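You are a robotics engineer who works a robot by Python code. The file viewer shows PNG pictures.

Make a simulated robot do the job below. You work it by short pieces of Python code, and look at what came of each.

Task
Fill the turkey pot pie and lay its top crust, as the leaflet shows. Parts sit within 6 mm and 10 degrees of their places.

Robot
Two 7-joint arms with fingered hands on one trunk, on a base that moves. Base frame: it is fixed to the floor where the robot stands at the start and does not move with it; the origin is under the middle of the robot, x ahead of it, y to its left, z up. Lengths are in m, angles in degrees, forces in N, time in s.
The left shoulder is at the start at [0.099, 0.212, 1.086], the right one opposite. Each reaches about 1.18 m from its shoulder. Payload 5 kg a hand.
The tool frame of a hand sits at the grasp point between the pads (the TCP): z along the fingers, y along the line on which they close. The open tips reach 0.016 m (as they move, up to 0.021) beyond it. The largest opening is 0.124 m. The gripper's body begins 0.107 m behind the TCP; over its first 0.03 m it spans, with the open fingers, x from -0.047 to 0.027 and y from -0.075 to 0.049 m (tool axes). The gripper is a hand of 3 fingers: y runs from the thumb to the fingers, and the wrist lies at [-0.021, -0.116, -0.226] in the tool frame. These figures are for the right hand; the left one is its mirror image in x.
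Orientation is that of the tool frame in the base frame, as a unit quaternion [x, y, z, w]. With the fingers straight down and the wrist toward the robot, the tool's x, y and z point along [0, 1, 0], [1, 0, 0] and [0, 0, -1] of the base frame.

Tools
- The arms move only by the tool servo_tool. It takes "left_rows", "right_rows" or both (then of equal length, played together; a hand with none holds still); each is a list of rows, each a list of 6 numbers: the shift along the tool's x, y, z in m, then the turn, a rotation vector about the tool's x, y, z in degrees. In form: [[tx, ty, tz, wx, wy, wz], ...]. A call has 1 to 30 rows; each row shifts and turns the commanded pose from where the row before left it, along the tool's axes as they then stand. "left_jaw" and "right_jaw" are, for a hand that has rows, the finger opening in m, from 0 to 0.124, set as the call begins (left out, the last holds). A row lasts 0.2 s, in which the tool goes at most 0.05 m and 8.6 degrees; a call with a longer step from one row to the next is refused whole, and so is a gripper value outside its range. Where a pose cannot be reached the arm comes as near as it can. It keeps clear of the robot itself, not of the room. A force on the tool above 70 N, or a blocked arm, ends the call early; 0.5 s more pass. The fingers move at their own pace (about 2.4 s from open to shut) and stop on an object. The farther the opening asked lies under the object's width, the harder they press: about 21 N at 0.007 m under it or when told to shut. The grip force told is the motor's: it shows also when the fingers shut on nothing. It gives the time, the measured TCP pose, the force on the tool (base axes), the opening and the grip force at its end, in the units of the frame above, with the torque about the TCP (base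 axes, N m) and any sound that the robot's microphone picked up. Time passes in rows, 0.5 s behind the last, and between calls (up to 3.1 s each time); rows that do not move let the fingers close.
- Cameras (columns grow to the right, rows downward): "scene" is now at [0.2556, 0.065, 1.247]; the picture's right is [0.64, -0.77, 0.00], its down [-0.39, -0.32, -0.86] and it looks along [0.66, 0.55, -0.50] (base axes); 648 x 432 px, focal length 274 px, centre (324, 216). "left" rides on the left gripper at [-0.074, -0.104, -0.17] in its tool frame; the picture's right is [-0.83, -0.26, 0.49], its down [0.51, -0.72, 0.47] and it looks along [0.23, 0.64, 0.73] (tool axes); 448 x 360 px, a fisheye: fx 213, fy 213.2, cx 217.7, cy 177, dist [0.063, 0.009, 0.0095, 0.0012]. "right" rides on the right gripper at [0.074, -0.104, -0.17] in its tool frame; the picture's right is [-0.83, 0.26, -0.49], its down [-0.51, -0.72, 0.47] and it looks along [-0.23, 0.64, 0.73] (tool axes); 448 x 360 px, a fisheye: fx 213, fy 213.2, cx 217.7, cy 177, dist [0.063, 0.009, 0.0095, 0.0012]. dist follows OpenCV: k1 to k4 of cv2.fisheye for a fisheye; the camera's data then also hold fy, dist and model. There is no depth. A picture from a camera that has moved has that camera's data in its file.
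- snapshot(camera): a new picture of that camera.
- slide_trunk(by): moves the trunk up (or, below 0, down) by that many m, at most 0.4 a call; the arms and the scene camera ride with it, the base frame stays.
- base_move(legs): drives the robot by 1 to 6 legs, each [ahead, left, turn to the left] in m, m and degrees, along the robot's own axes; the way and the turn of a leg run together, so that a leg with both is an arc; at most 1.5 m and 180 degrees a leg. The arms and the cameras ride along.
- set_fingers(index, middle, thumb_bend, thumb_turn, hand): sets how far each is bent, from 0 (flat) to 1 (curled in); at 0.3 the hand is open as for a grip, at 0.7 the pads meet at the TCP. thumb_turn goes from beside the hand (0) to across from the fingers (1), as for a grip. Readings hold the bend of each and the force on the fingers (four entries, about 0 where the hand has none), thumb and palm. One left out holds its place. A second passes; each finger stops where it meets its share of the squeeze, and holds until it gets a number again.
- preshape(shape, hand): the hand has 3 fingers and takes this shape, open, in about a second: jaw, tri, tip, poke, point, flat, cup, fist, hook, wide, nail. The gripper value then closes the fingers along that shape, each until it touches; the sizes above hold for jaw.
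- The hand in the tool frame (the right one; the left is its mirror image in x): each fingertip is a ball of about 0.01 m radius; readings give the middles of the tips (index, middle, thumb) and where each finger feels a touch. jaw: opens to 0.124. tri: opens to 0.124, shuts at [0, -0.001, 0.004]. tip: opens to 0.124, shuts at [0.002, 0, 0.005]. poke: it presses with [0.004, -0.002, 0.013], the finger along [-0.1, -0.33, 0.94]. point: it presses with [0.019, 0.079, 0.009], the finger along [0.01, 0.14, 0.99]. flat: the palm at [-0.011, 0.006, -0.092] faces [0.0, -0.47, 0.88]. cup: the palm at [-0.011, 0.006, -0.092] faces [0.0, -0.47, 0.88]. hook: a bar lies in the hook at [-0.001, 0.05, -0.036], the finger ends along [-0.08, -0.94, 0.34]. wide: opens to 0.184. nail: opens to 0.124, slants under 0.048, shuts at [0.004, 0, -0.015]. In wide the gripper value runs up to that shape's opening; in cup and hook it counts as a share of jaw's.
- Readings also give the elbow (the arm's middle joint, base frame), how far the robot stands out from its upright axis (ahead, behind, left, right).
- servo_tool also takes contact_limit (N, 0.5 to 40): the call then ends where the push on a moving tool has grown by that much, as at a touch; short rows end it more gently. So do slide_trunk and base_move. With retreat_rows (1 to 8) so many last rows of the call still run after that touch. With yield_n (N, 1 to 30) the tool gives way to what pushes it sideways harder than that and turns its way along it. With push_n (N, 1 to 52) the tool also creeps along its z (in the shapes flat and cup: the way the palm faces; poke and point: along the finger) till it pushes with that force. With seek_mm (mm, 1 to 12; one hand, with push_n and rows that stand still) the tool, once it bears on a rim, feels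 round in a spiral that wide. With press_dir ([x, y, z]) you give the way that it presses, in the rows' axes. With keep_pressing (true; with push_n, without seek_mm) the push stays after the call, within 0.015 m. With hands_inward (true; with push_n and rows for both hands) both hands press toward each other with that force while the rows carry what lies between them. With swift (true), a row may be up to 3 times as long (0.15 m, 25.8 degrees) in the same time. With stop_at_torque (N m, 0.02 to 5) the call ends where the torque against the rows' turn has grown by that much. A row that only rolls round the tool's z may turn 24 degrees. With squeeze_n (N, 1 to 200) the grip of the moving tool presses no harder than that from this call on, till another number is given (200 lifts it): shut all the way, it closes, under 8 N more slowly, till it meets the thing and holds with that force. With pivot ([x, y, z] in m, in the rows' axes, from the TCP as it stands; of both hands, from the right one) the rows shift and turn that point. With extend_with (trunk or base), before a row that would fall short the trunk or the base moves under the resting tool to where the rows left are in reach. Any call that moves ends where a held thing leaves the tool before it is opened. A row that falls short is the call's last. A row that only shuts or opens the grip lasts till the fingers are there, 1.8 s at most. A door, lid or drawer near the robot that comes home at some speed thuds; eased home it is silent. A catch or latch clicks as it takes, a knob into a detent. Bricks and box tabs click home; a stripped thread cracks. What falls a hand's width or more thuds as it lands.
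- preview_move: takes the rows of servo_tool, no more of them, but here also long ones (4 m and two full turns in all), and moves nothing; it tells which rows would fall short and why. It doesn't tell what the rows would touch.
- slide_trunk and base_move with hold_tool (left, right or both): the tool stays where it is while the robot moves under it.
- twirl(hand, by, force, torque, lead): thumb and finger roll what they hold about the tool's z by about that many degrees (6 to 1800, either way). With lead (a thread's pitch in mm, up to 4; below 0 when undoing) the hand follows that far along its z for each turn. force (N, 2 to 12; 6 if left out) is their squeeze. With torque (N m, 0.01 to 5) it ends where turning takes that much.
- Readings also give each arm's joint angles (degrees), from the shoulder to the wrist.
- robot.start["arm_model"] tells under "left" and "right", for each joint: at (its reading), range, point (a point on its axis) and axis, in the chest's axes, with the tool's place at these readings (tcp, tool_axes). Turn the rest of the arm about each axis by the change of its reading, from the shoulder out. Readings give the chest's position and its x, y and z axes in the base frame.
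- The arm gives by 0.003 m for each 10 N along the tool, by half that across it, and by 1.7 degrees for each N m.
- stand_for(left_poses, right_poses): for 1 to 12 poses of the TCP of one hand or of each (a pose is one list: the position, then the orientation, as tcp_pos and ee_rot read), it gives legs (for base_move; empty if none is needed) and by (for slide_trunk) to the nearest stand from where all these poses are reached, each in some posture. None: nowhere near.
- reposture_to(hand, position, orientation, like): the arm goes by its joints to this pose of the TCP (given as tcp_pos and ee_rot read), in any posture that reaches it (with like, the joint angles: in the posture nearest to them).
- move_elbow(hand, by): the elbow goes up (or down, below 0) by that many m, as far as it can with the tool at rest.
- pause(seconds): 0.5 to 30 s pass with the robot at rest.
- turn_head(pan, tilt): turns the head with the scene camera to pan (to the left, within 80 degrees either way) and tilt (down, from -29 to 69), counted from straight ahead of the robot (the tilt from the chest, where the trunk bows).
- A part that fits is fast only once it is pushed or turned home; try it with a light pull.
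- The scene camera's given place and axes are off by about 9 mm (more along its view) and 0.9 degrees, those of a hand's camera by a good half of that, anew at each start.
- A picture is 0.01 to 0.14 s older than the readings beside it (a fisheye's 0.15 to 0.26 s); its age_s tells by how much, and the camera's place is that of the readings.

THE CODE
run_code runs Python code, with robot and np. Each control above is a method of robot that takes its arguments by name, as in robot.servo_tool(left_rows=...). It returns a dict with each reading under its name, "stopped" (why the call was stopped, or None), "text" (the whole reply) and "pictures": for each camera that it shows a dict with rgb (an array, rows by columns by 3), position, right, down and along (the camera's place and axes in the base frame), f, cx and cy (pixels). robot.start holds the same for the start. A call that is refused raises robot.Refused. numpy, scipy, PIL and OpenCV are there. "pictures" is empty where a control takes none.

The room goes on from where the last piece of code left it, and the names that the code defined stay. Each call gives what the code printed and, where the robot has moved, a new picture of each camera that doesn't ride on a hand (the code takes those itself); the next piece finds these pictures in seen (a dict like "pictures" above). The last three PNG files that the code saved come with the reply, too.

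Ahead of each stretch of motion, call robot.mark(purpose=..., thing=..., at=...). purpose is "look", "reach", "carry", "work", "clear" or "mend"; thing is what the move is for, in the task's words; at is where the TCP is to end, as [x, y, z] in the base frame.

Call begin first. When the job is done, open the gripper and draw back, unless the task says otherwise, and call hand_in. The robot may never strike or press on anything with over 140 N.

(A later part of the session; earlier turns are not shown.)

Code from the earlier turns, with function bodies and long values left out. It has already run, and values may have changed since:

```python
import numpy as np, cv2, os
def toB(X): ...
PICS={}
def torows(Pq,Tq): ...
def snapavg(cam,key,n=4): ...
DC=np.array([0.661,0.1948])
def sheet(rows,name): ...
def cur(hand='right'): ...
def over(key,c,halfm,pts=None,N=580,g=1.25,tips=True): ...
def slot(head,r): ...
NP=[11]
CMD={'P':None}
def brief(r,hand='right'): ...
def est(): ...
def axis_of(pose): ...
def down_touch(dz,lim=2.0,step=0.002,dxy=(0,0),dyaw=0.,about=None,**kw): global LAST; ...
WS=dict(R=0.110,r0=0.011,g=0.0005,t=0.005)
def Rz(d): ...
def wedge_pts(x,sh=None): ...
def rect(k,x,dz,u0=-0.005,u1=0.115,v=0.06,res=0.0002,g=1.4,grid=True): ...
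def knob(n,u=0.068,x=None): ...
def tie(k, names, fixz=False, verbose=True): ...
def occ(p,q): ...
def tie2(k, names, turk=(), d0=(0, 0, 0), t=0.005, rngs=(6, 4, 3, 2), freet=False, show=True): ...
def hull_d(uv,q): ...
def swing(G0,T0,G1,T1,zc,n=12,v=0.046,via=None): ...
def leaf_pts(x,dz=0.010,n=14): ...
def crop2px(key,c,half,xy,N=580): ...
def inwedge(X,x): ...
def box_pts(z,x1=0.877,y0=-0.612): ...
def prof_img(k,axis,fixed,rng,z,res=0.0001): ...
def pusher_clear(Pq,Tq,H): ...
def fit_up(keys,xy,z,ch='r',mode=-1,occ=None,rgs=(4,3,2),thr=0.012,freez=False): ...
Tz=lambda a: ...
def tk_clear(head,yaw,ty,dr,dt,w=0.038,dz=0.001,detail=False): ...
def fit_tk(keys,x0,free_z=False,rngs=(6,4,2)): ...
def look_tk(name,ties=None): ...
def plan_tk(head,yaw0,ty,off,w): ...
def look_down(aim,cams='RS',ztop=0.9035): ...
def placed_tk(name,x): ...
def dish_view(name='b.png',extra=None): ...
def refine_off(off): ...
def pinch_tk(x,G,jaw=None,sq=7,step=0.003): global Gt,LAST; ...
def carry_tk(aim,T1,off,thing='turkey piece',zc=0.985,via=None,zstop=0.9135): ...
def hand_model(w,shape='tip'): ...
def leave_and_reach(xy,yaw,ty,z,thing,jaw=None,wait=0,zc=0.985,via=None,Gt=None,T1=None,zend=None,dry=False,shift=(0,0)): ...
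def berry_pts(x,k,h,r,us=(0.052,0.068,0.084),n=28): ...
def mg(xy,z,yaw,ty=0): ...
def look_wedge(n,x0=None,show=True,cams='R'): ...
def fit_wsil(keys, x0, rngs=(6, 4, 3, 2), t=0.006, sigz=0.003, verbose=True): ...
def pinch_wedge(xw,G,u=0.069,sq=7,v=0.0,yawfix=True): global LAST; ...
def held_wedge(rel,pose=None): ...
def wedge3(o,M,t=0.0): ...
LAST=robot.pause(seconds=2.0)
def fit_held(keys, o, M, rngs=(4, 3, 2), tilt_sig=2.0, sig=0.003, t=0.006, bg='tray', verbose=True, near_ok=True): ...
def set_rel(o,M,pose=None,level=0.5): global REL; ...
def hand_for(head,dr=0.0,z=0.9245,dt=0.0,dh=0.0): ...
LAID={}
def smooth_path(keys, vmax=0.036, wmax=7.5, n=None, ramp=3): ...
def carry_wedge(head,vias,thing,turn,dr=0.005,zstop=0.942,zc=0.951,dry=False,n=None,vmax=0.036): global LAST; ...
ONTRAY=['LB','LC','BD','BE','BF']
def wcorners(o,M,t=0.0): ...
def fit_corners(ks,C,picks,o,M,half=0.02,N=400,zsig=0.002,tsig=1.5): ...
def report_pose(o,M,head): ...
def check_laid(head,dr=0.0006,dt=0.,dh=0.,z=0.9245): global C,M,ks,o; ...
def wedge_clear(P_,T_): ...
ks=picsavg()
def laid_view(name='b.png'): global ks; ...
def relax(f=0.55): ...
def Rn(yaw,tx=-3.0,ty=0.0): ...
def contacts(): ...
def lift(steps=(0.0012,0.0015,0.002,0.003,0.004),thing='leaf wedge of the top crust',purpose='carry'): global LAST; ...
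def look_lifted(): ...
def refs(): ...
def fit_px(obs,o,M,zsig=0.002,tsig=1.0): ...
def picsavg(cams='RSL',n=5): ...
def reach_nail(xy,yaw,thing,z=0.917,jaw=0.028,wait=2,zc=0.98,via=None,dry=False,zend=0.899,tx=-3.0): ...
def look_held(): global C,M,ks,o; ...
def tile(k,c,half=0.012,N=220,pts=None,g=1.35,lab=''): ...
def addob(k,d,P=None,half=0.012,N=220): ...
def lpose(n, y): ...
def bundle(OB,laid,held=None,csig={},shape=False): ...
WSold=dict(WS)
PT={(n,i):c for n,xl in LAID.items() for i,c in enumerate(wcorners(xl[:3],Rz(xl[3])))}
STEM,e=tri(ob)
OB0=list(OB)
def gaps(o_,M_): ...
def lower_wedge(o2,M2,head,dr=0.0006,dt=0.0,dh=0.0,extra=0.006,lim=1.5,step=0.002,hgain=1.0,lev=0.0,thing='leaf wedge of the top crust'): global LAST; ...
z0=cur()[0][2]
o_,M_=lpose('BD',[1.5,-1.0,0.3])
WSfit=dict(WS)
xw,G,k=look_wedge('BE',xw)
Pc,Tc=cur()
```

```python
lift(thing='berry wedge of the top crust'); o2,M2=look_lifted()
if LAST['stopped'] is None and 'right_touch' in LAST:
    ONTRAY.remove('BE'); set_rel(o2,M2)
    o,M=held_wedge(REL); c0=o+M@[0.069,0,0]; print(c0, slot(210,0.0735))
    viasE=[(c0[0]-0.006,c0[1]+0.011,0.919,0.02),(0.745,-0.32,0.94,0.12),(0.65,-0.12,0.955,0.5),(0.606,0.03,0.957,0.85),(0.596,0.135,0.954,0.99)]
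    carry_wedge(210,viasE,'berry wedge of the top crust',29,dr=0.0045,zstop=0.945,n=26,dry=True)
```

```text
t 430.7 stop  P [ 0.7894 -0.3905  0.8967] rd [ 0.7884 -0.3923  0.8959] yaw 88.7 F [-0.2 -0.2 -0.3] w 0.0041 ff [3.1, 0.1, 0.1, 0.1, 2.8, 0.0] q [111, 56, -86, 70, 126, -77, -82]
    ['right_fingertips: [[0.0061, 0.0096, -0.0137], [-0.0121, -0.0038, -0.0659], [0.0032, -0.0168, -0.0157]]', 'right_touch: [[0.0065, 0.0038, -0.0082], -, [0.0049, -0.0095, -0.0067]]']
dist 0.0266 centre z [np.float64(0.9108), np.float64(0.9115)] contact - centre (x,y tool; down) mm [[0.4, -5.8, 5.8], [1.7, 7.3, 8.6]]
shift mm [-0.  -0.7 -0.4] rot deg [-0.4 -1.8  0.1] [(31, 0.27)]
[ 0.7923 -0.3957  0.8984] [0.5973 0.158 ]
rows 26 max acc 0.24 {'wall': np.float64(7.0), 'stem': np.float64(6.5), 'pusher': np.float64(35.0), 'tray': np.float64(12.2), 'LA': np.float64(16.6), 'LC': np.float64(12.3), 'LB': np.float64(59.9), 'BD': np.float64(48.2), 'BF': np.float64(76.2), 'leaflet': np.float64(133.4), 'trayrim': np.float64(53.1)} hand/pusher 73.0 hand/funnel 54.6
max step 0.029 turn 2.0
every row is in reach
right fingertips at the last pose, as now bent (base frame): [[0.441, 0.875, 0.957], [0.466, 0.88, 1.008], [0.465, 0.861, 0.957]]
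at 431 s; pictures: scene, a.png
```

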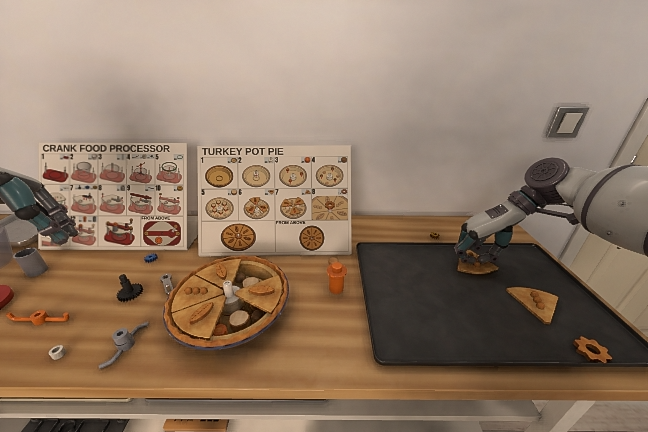

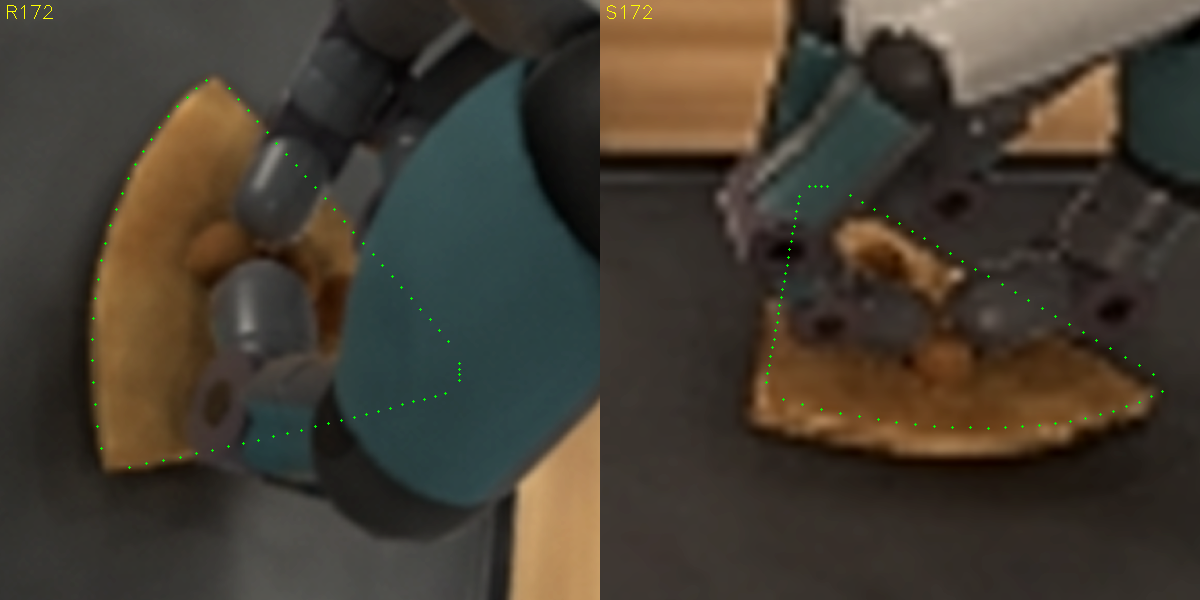

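```python
P0,T0=est(); Pq=[P0]+[P0+[0,0,z] for z in (0.001,0.002,0.003)]
robot.mark(purpose='carry',thing='berry wedge of the top crust',at=toB(Pq[-1]).tolist())
LAST=robot.servo_tool(right_rows=torows(Pq,[T0]*4),right_jaw=0.0,squeeze_n=6.5); brief(LAST); contacts(); CMD['P']=Pq[-1].copy(); CMD['T']=T0; CMD['zfree']=True
o2,M2=look_lifted()
```

```text
t 431.6 stop  P [ 0.7874 -0.3902  0.8978] rd [ 0.7881 -0.3924  0.8997] yaw 88.7 F [-0.4  0.8 -0.5] w 0.004 ff [3.9, 0.0, 0.0, 0.0, 3.4, 0.0] q [111, 56, -86, 70, 126, -77, -81]
    ['right_fingertips: [[0.0061, 0.0096, -0.0137], [-0.0118, -0.0043, -0.0672], [0.0032, -0.0168, -0.0157]]', 'right_touch: [[0.0055, 0.0032, -0.0071], -, [0.0048, -0.0099, -0.0063]]']
dist 0.0266 centre z [np.float64(0.912), np.float64(0.9127)] contact - centre (x,y tool; down) mm [[-0.6, -6.4, 6.9], [1.6, 6.9, 9.0]]
shift mm [ 0.1 -0.1  0.2] rot deg [-0.2 -3.5  0.2] [(29, 0.21)]
at 432 s; pictures: scene, a.png
```

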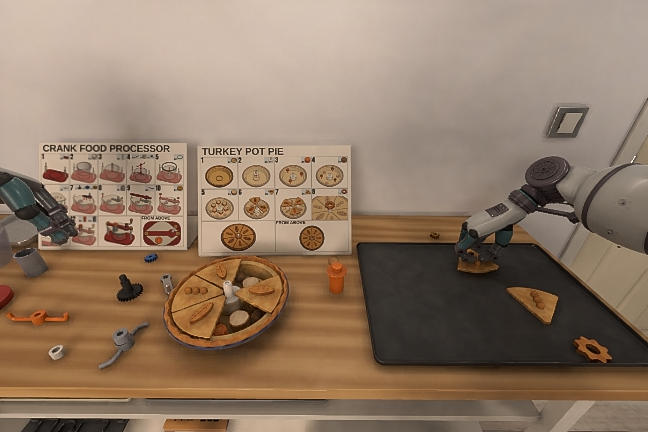

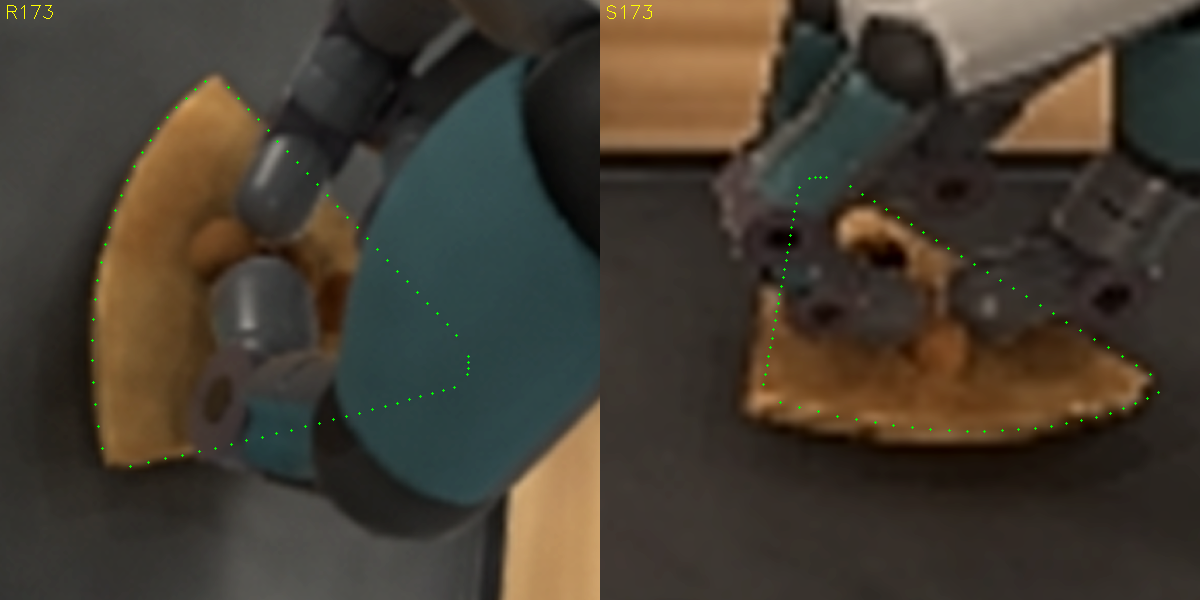

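```python
o,M=held_wedge(REL); c0=o+M@[0.069,0,0]
viasE=[(c0[0]-0.006,c0[1]+0.011,0.920,0.02),(0.745,-0.32,0.94,0.12),(0.65,-0.12,0.954,0.5),(0.606,0.03,0.956,0.85),(0.596,0.135,0.954,0.99)]
WS.update(WSfit)
def tiles_for(o,M,laidpts):
    global PT
    PT={(n,i):c for n,xl in LAID.items() for i,c in enumerate(wcorners(xl[:3],Rz(xl[3])))}; PT['stem']=STEM
    for i,c in enumerate(wcorners(o,M)): PT[('H',i)]=c
    names=[('H',0),('H',1),('H',2)]+laidpts+['stem']
    sheet([[tile(k,PT[n],lab=n if n=='stem' else '%s%d'%n) for n in names] for k in ks],'b.png')
if carry_wedge(210,viasE,'berry wedge of the top crust',29,dr=0.004,zstop=0.945,n=27):
    look_held(); report_pose(o,M,210); relax(); tiles_for(o,M,[('LA',0),('LC',1),('LA',1),('LC',0),('LB',1)])
```

```text
rows 27 max acc 0.23 {'wall': np.float64(7.0), 'stem': np.float64(6.6), 'pusher': np.float64(35.9), 'tray': np.float64(14.3), 'LA': np.float64(16.8), 'LC': np.float64(12.1), 'LB': np.float64(60.0), 'BD': np.float64(48.5), 'BF': np.float64(76.3), 'leaflet': np.float64(133.4), 'trayrim': np.float64(52.6)} hand/pusher 72.7 hand/funnel 54.2
max step 0.028 turn 1.9
t 437.4 stop  P [0.5934 0.1624 0.9441] rd [0.5927 0.1609 0.9434] yaw 117.4 F [ 0.2  0.4 -0.1] w 0.0043 ff [5.6, 0.0, 0.0, 0.0, 5.4, 0.0] q [116, 22, -90, 98, 116, -61, -49]
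    ['right_fingertips: [[0.0061, 0.0096, -0.0137], [-0.0117, -0.0035, -0.0709], [0.0032, -0.0168, -0.0157]]', 'right_touch: [[0.0086, 0.0038, -0.0054], -, [0.0083, -0.0105, -0.0061]]']
dist 0.0266 centre z [np.float64(0.9584), np.float64(0.959)] contact - centre (x,y tool; down) mm [[2.5, -5.8, 8.5], [5.1, 6.3, 9.2]]
R174 [ 1.3 -3.2 -7.4] (49, 19) | S174 [-4.  -2.1  0. ] (40, 0) | (not used) L174 [0.5 1.6 0. ] (65, 0) | 
knob dr 2.9 dt -0.6 mm, z 0.9438, dh -0.26, normal (radial,tang) deg [-0.  -0.1]
relax mm [0.2 0.2 0. ]
at 437 s; pictures: scene, a.png, b.png
```

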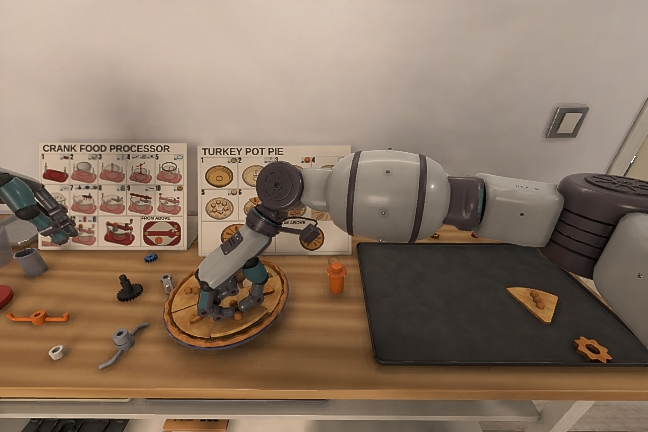

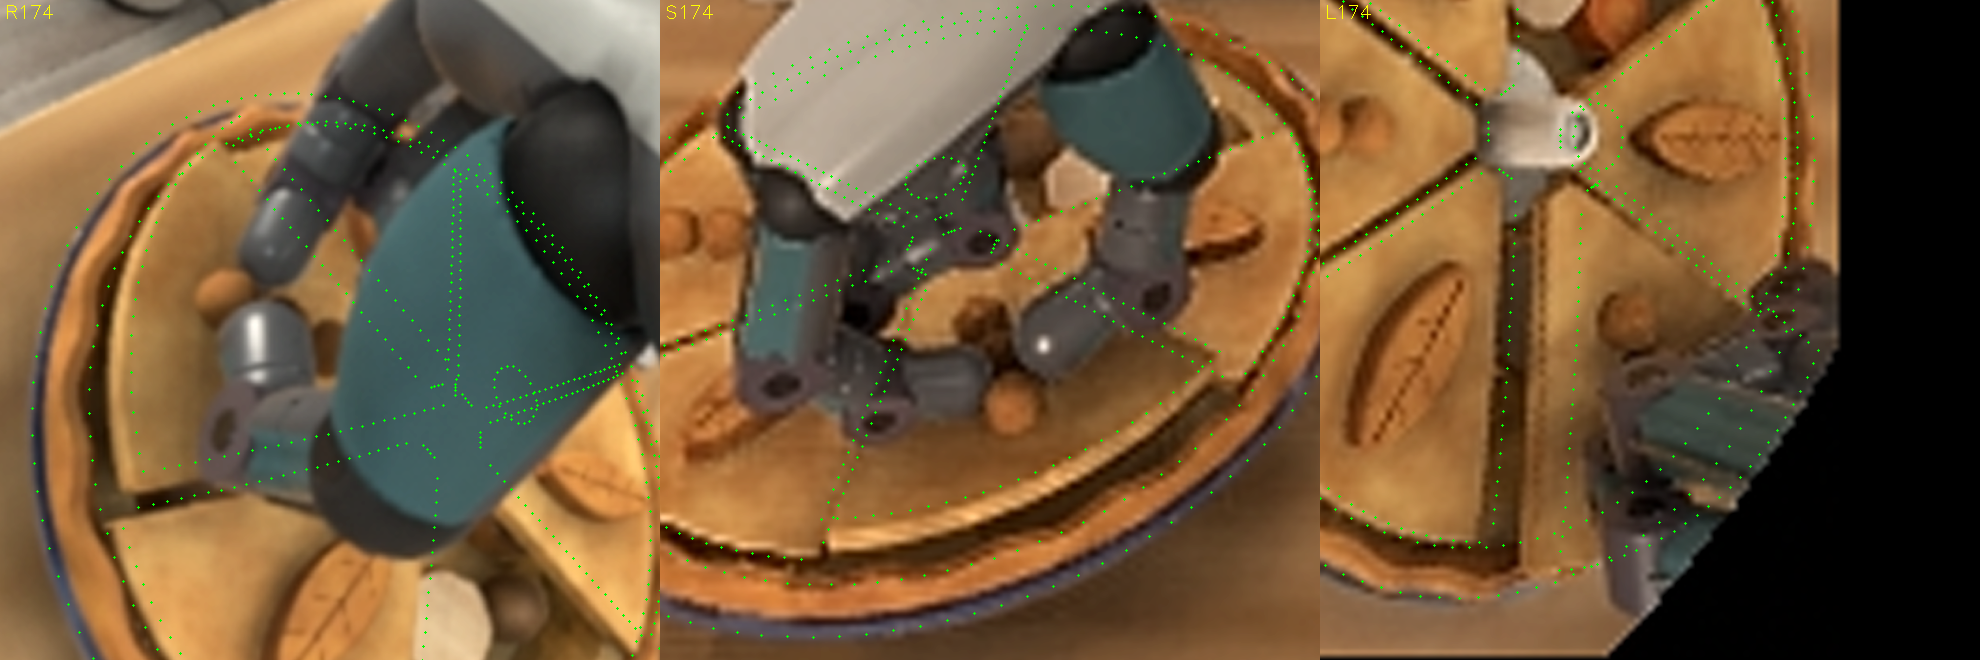

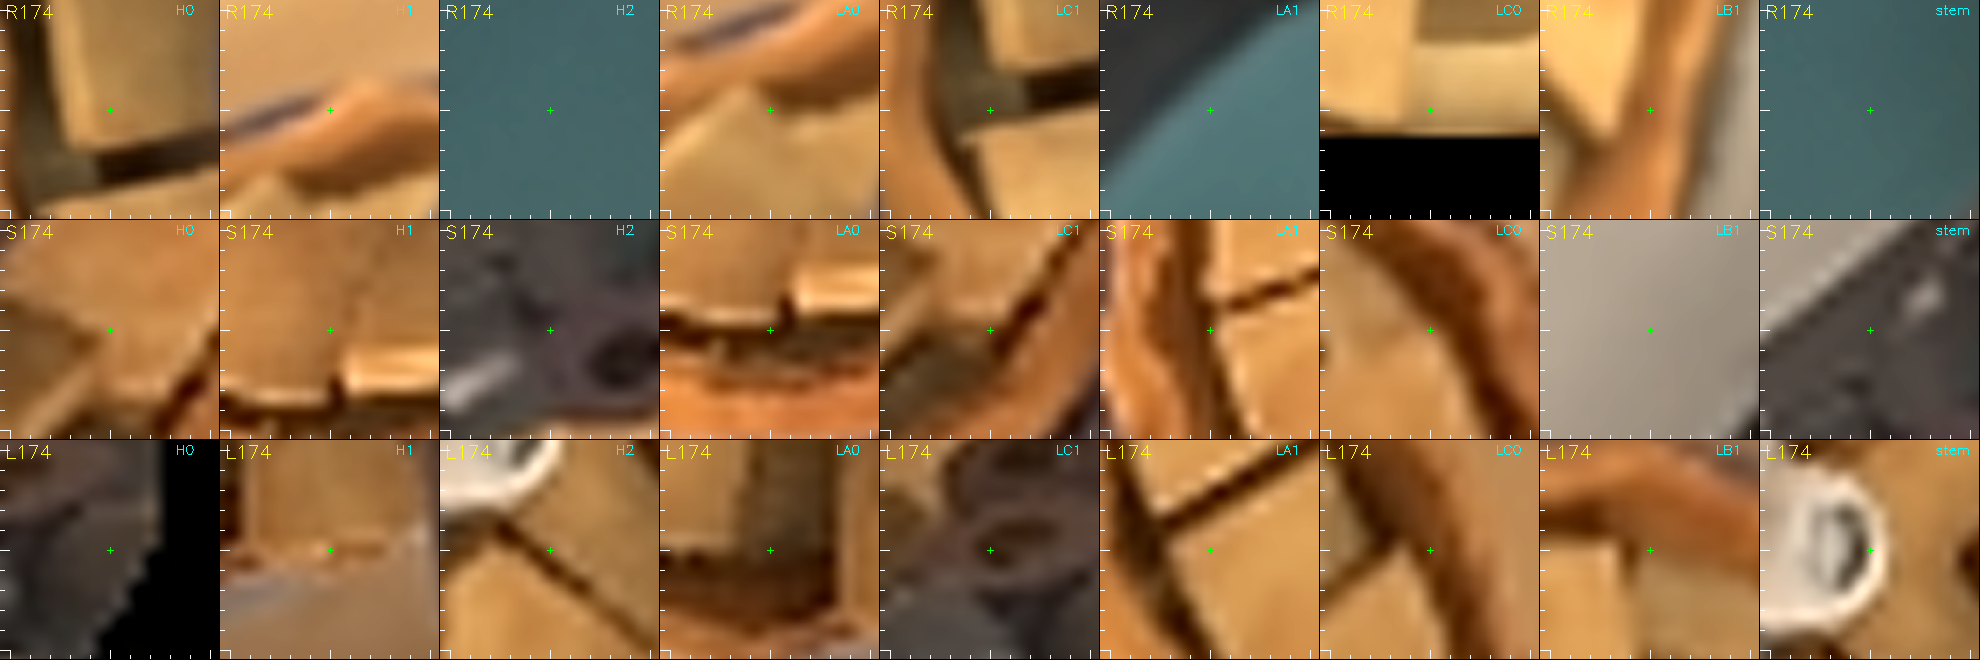

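```python
OB=list(OB0)
addob(ks[0],{('H',0):(80,145),('H',1):(50,175),('LC',1):(90,135),('LC',0):(80,122),('LB',1):(72,138)})
addob(ks[1],{('H',0):(97,122),('H',1):(125,132),('LA',0):(118,92),('LC',1):(123,92),('LA',1):(120,97),('LC',0):(122,110)})
addob(ks[2],{('H',1):(40,113),('H',2):(55,115),('LA',0):(68,110),('LA',1):(72,102),('LC',0):(82,108),('LB',1):(80,103),'stem':(80,108)})
def solve_held(head,cs=(0.008,0.002,0.003)):
    global o2,M2
    W_,dd=bundle(OB,['LA','LB','LC'],held=(o,M),csig=dict(zip(ks,cs))); o2,M2=W_['H']; report_pose(o2,M2,head); print(gaps(o2,M2))
    for k in ks: PICS[k+'t']=dict(PICS[k]); PICS[k+'t']['position']=PICS[k]['position']-dd[k]
    X=np.vstack([wedge3(o2,M2)[0],wcorners(o2,M2)]+[wedge3(xl[:3],Rz(xl[3]))[0][::2] for xl in LAID.values()])
    sheet([[over(k+'t',o+M@[0.055,0,0],0.08,X,N=660,tips=False) for k in ks]],'a.png')
solve_held(210)
for y in ([1,-0.8,0],[1,-0.5,-0.3],[1,0,-0.3]): print(y,gaps(*lpose('BE',y)))
```

```text
LA dr,dt,dh [ 0.5 -1.7 -0.6] | LB dr,dt,dh [ 2.6 -0.1  0.9] | LC dr,dt,dh [ 1.3 -0.4 -0.2] | 
{'L162': [-0.6, 1.3, -0.1], 'L174': [0.1, 4.7, 0.1], 'R159': [-0.2, -0.8, 0.4], 'R160': [-0.2, -0.4, 0.7], 'R174': [1.3, -1.7, -5.7], 'S162': [0.6, -0.2, -0.8], 'S174': [1.9, -0.5, 0.2]}
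rms px 0.25 big []
held sd [0.5 0.7 0.6 1.  0.8 0.4]
knob dr 2.8 dt -1.7 mm, z 0.9394, dh 0.92, normal (radial,tang) deg [ 2.6 -0.5]
{'LA': (np.float64(3.9), np.float64(6.0)), 'LC': (np.float64(7.5), np.float64(5.7)), 'crimp': np.float64(-0.6), 'stem': np.float64(7.3)}
[1, -0.8, 0] {'LA': (np.float64(4.4), np.float64(5.2)), 'LC': (np.float64(5.0), np.float64(4.7)), 'crimp': np.float64(1.9), 'stem': np.float64(5.5)}
[1, -0.5, -0.3] {'LA': (np.float64(4.9), np.float64(5.2)), 'LC': (np.float64(4.6), np.float64(4.7)), 'crimp': np.float64(2.1), 'stem': np.float64(5.5)}
[1, 0, -0.3] {'LA': (np.float64(5.3), np.float64(5.6)), 'LC': (np.float64(4.1), np.float64(4.2)), 'crimp': np.float64(2.1), 'stem': np.float64(5.5)}
at 437 s; pictures: a.png
```

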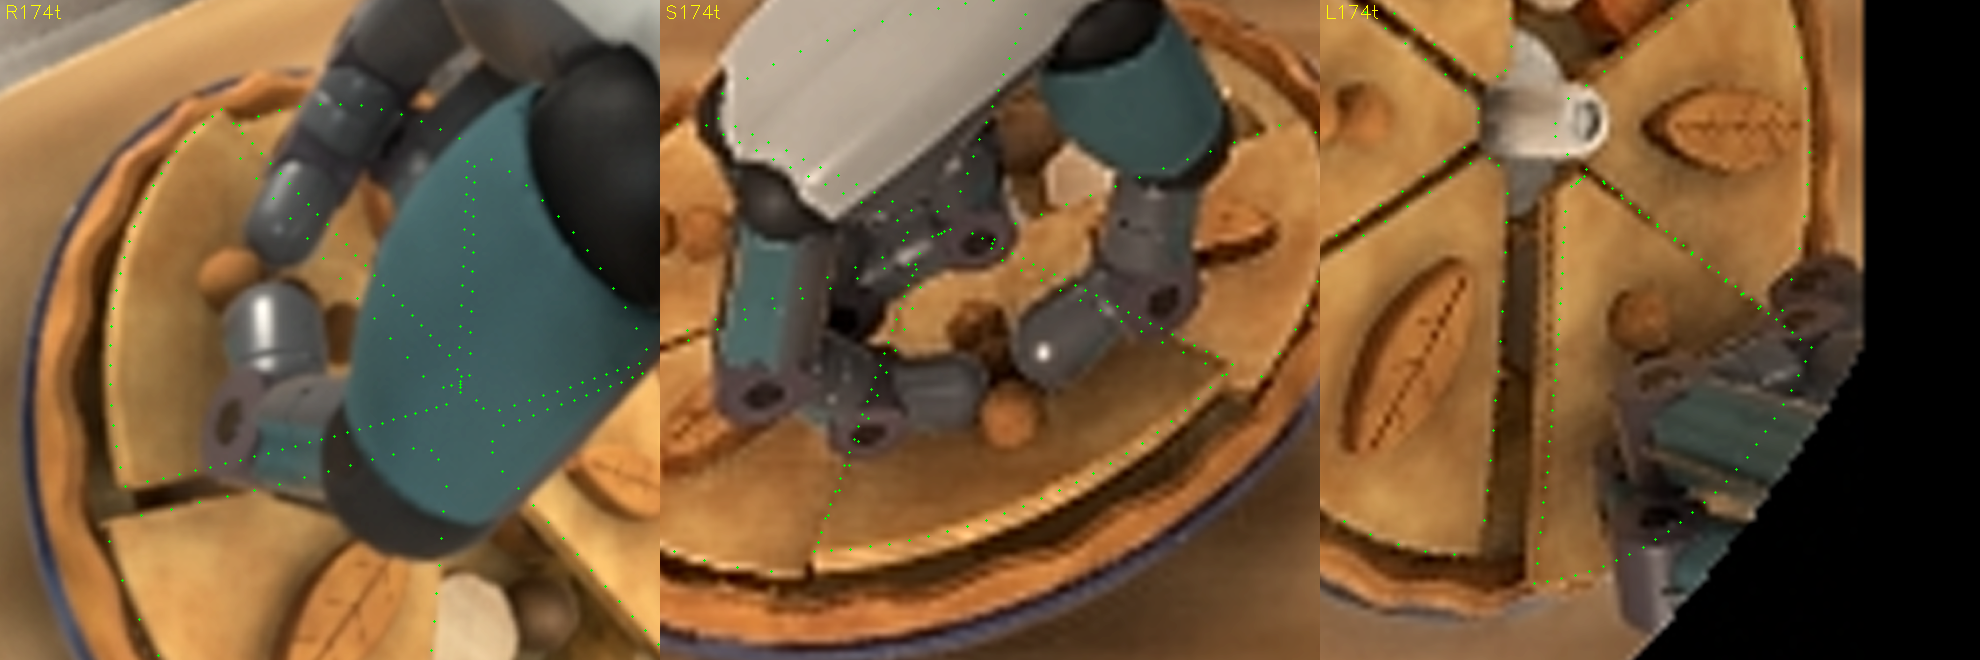

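```python
def check_laid(n,y):
    global ks,o,M
    NP[0]+=1; ks=[]
    for c in 'RSL':
        k='%s%d'%(c,NP[0]); snapavg({'R':'right','S':'scene','L':'left'}[c],k,n=5); ks.append(k)
        if c=='L': PICS[k]['position']=PICS[k]['position']+[0,0.0035,0]
    o,M=lpose(n,y); c=o+M@[0.055,0,0]
    sheet([[over(k,c,0.075,None,N=660,tips=False) for k in ks]],'a.png')
lower_wedge(o2,M2,210,dr=0.0002,dt=-0.0005,dh=-0.2,lev=0.8,lim=2.0,thing='berry wedge of the top crust')
check_laid('BE',[0.5,-0.5,-0.2]); tiles_for(o,M,[('LA',0),('LC',1),('LA',1),('LC',0),('LB',1)])
```

```text
dxy [2.9 0.3] dyaw -1.12 dz 20.9 tilt [-0.7  2.   0. ]
t 440.1 stop stopped in row 11 (right hand): the force on the tool change P [0.5958 0.1633 0.9274] rd [0.5948 0.1625 0.9282] yaw 116.6 F [0.6 0.1 0.3] w 0.0042 ff [6.1, 0.0, 0.0, 0.0, 5.8, 0.1] q [114, 22, -90, 97, 116, -62, -49]
    ['right_fingertips: [[0.0061, 0.0096, -0.0137], [-0.0117, -0.0035, -0.0709], [0.0032, -0.0168, -0.0157]]', 'right_touch: [[0.0087, 0.0037, -0.0049], -, [0.0077, -0.0118, -0.0063]]']
dist 0.0266 centre z [np.float64(0.9419), np.float64(0.9422)] contact - centre (x,y tool; down) mm [[2.6, -5.9, 9.0], [4.5, 5.0, 8.8]]
sank mm 16.1 of 14.9
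at 440 s; pictures: scene, a.png, b.png
```

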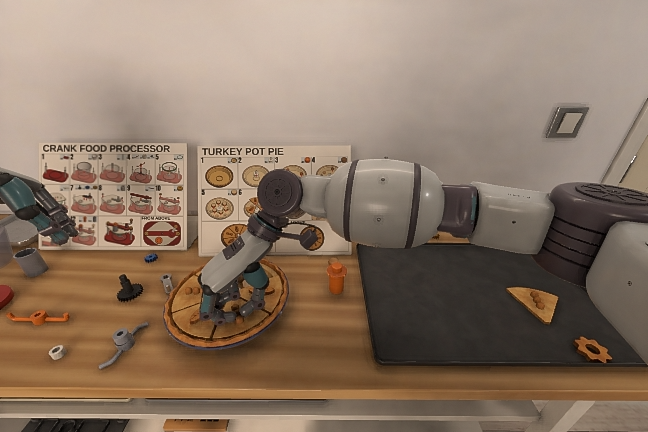

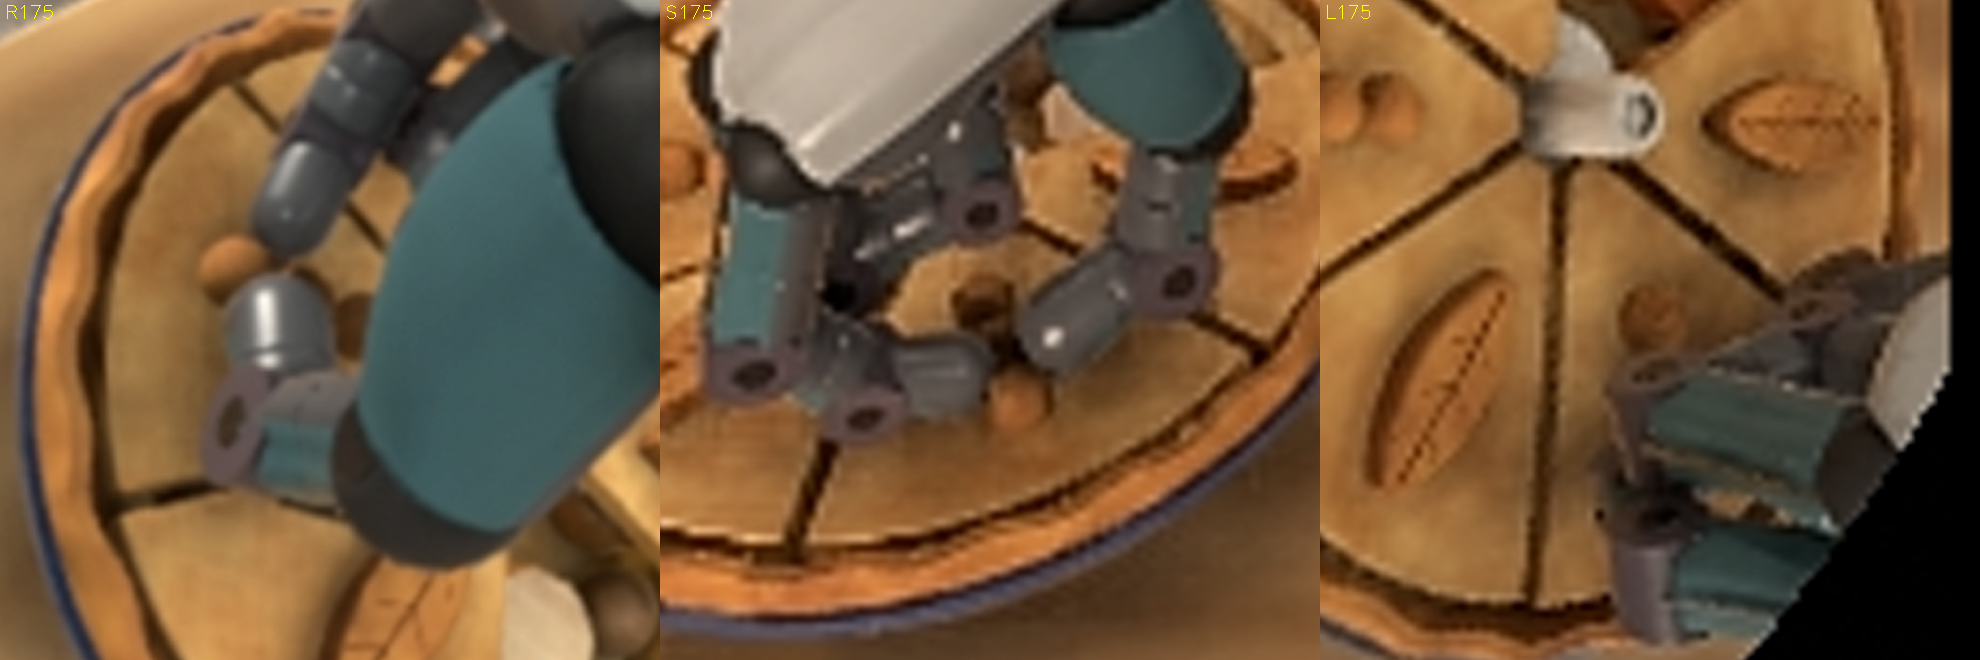

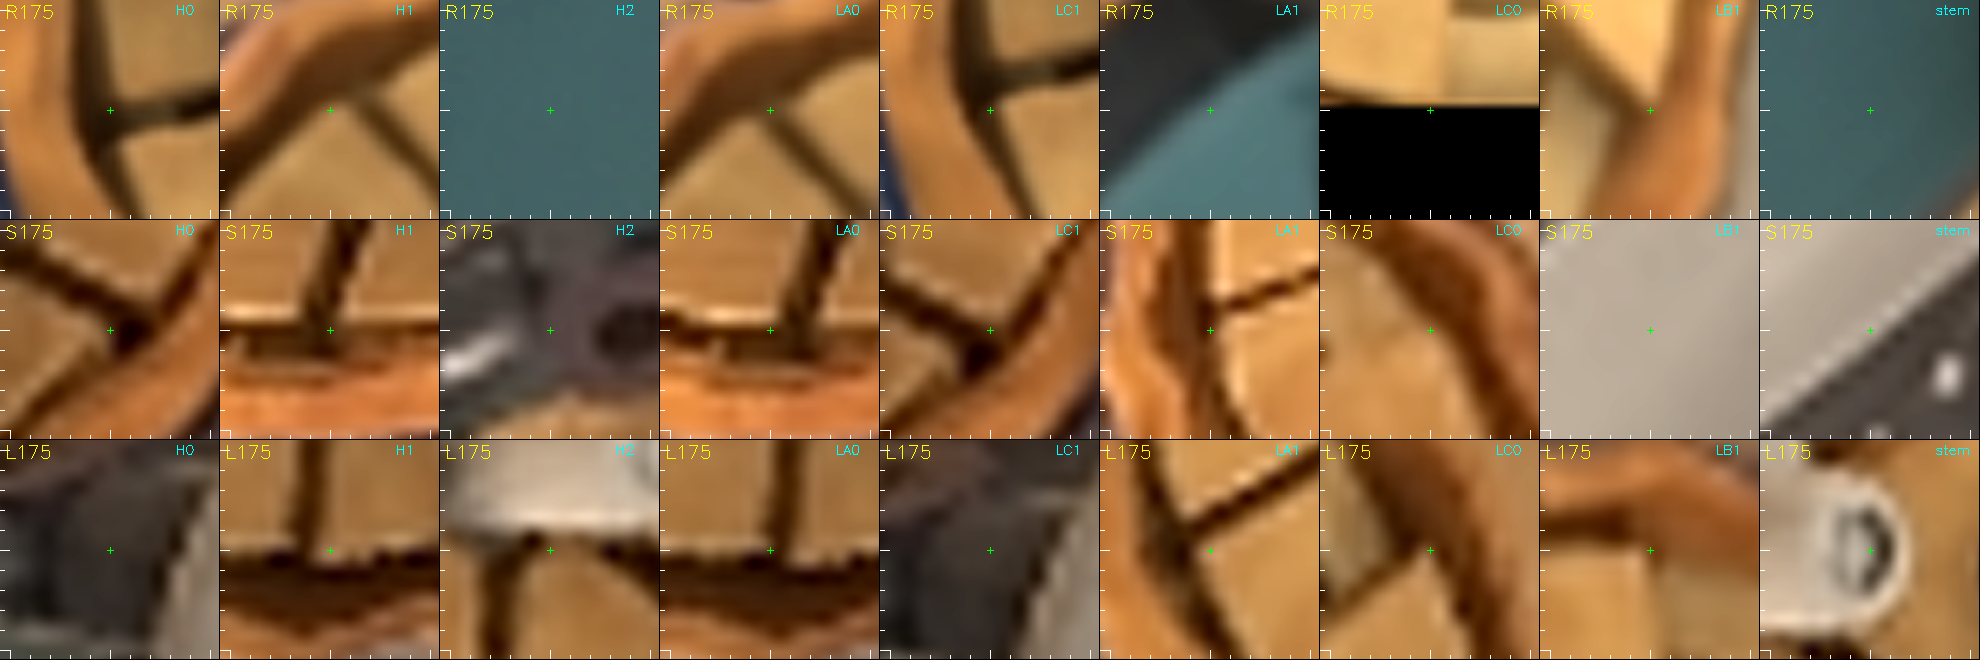

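```python
o_,M_=lpose('BE',[0.5,-0.5,-0.2]); LAID['BE']=np.r_[o_,209.8]
reach_nail(knob('BF',0.0765)[:2],73.3,'berry wedge of the top crust',via=(0.615,-0.03),zc=0.975,z=0.918,wait=3)
def laid_view(name='b.png',ov=False):
    global ks
    NP[0]+=1; ks=[]
    for c in 'SL':
        k='%s%d'%(c,NP[0]); snapavg({'S':'scene','L':'left'}[c],k,n=5); ks.append(k)
        if c=='L': PICS[k]['position']=PICS[k]['position']+[0,0.0035,0]
    X=np.vstack([wedge3(xl[:3],Rz(xl[3]))[0] for xl in LAID.values()]) if ov else None
    sheet([[over(k_,np.r_[DC,0.92],0.125,X,N=800,tips=False) for k_ in ks]],name)
laid_view()
WS.update(WSold)
xw,G,k=look_wedge('BF'); relax()
```

```text
rows 20 pusher 83.4 funnel 42.4
rows 24 t 446.2 stop  P [ 0.6758 -0.4799  0.9037] rd [ 0.6763 -0.4805  0.9039] yaw 73.5 F [-0.7 -0.1 -0.1] w 0.028 ff [0.1, 0.0, 0.0, 0.0, 0.1, 0.1] q [109, 76, -86, 89, 125, -66, -71]
    ['right_fingertips: [[0.0037, 0.0234, -0.0138], [-0.0136, -0.0039, -0.057], [0.0028, -0.0253, -0.0155]]']
    err mm [-0.8 -2.7 -2.3] deg [-0.21 -0.26  0.18]
wedge [  0.5984  -0.4595   0.8875 -15.1228] [(54, 0.18)]
G [ 0.6721 -0.4805  0.9183] yaw 73.5 G in wedge (u,v,h) mm [76.7 -1.1 30.7] yaw - across -1.4
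relax mm [-0.3 -1.7  0. ]
at 446 s; pictures: scene, b.png, a.png
```

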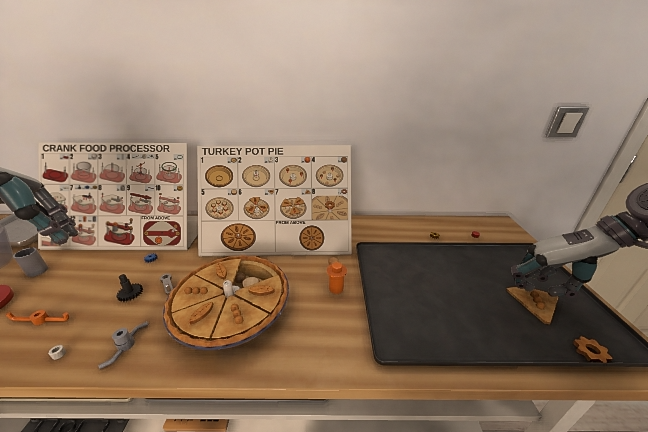

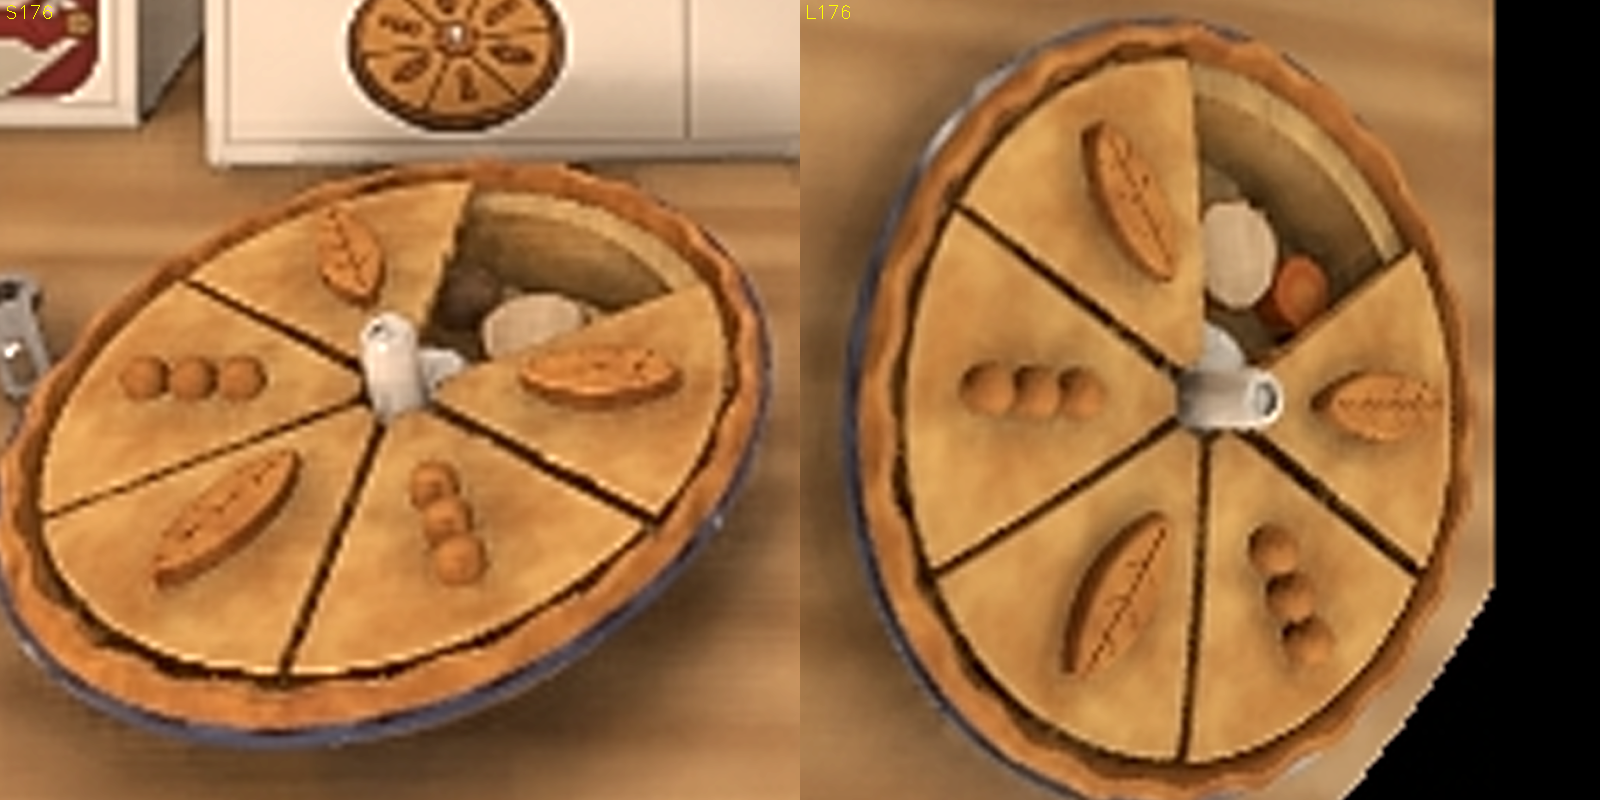

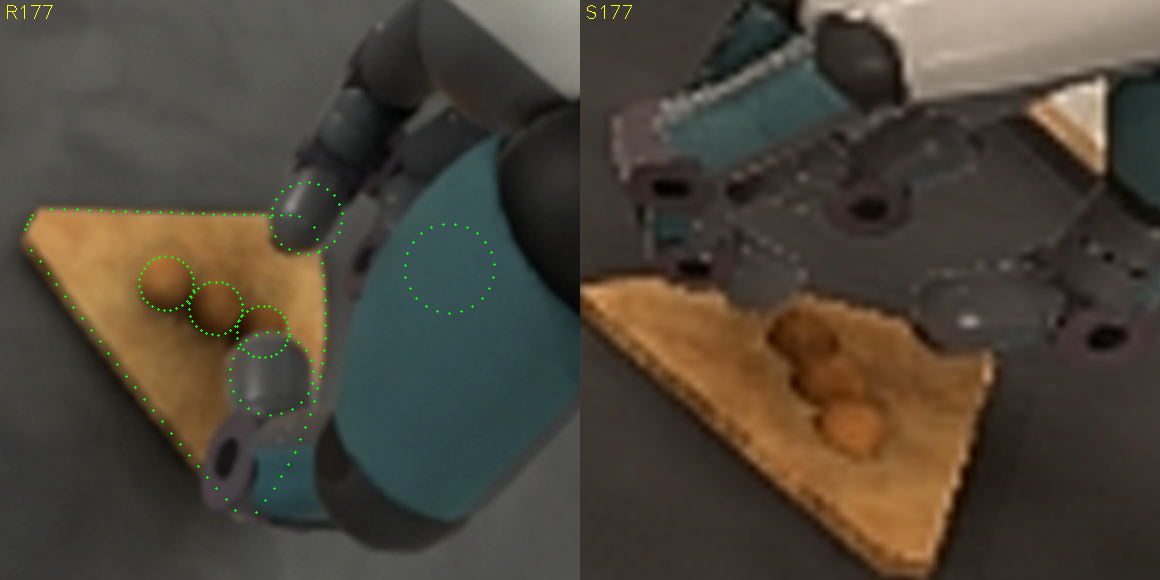

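```python
pinch_wedge(xw,G-relax(0.5),u=0.0768,v=0.002,yawfix=False); contacts()
xw,G,k=look_wedge('BF',xw)
Pc,Tc=cur(); print(Pc.round(4)); set_rel(xw[:3],Rz(xw[3])); print(REL[0].round(4))
```

```text
relax mm [-0.3 -1.5  0. ]
t 448.3 stop stopped in row 7 (right hand): the force on the tool changed P [ 0.6775 -0.4747  0.8852] rd [ 0.6774 -0.4779  0.8868] yaw 73.6 F [0.2 0.7 0.6] w 0.0285 ff [0.0, 0.0, 0.1, 0.1, 0.6, 0.0] q [108, 76, -86, 89, 125, -65, -72]
    ['right_fingertips: [[0.0037, 0.0234, -0.0138], [-0.0136, -0.0039, -0.057], [0.0027, -0.0246, -0.0176]]', 'right_touch: [-, -, [0.003, -0.0245, -0.0063]]']
t 450.3 stop  P [ 0.678  -0.475   0.8849] rd [ 0.6778 -0.4781  0.8864] yaw 73.5 F [ 0.1 -0.4  2.2] w 0.0074 ff [7.3, 0.0, 0.0, 0.0, 6.3, 0.0] q [108, 76, -86, 89, 125, -65, -72]
    ['right_fingertips: [[0.0046, 0.0113, -0.0129], [-0.012, -0.0046, -0.0654], [0.0028, -0.0188, -0.0172]]', 'right_touch: [[0.0032, 0.0039, -0.006], -, [-0.0021, -0.012, -0.0069]]']
dist 0.0305 centre z [np.float64(0.8983), np.float64(0.9011)] contact - centre (x,y tool; down) mm [[-1.4, -7.4, 7.3], [-4.9, 6.8, 9.9]]
wedge [  0.5991  -0.4574   0.8849 -15.0213] [(55, 0.32)]
G [ 0.6731 -0.4782  0.8997] yaw 73.5 G in wedge (u,v,h) mm [76.8 -1.  14.8] yaw - across -1.4
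[ 0.678  -0.475   0.8849]
[ 0.0806 -0.0055 -0.0007]
at 450 s; pictures: scene, a.png
```

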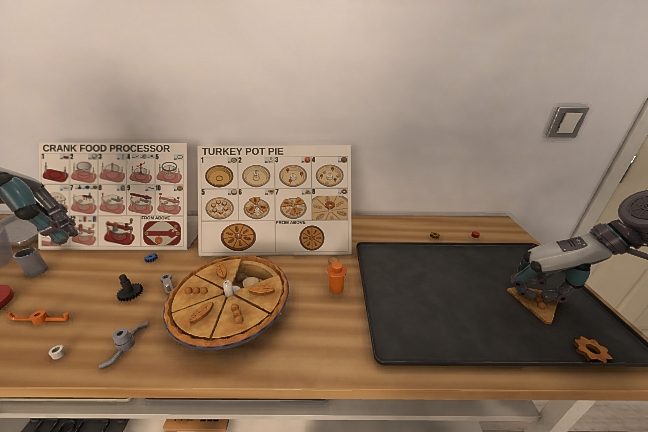

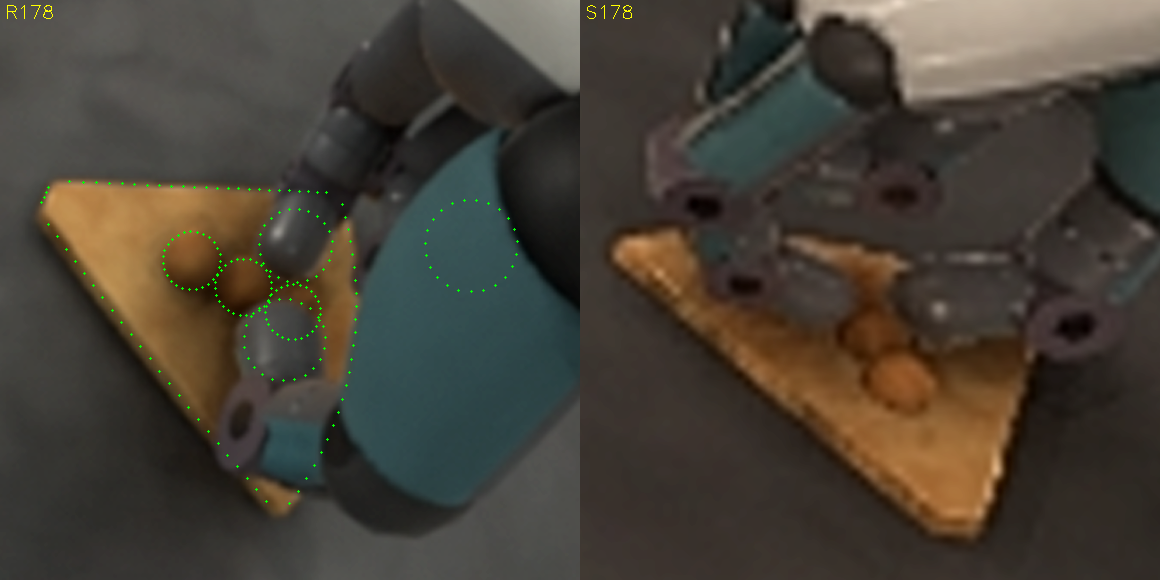

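```python
lift(thing='berry wedge of the top crust'); o2,M2=look_lifted()
```

```text
t 451.8 stop  P [ 0.6779 -0.4772  0.8976] rd [ 0.6766 -0.4779  0.8965] yaw 73.5 F [-0.1  0.2  0.3] w 0.0052 ff [3.1, 0.1, 0.1, 0.0, 2.7, 0.1] q [108, 76, -86, 89, 125, -66, -71]
    ['right_fingertips: [[0.0059, 0.0103, -0.014], [-0.0121, -0.0044, -0.0651], [0.0032, -0.016, -0.0173]]', 'right_touch: [[0.006, 0.0031, -0.0071], -, [0.0041, -0.0097, -0.0071]]']
dist 0.0266 centre z [np.float64(0.9121), np.float64(0.914)] contact - centre (x,y tool; down) mm [[0.1, -7.2, 7.3], [0.9, 6.3, 9.9]]
shift mm [ 3.7 -1.1 -4.5] rot deg [ 1.3 -0.4  5.2] [(44, 0.31)]
at 452 s; pictures: scene, a.png
```

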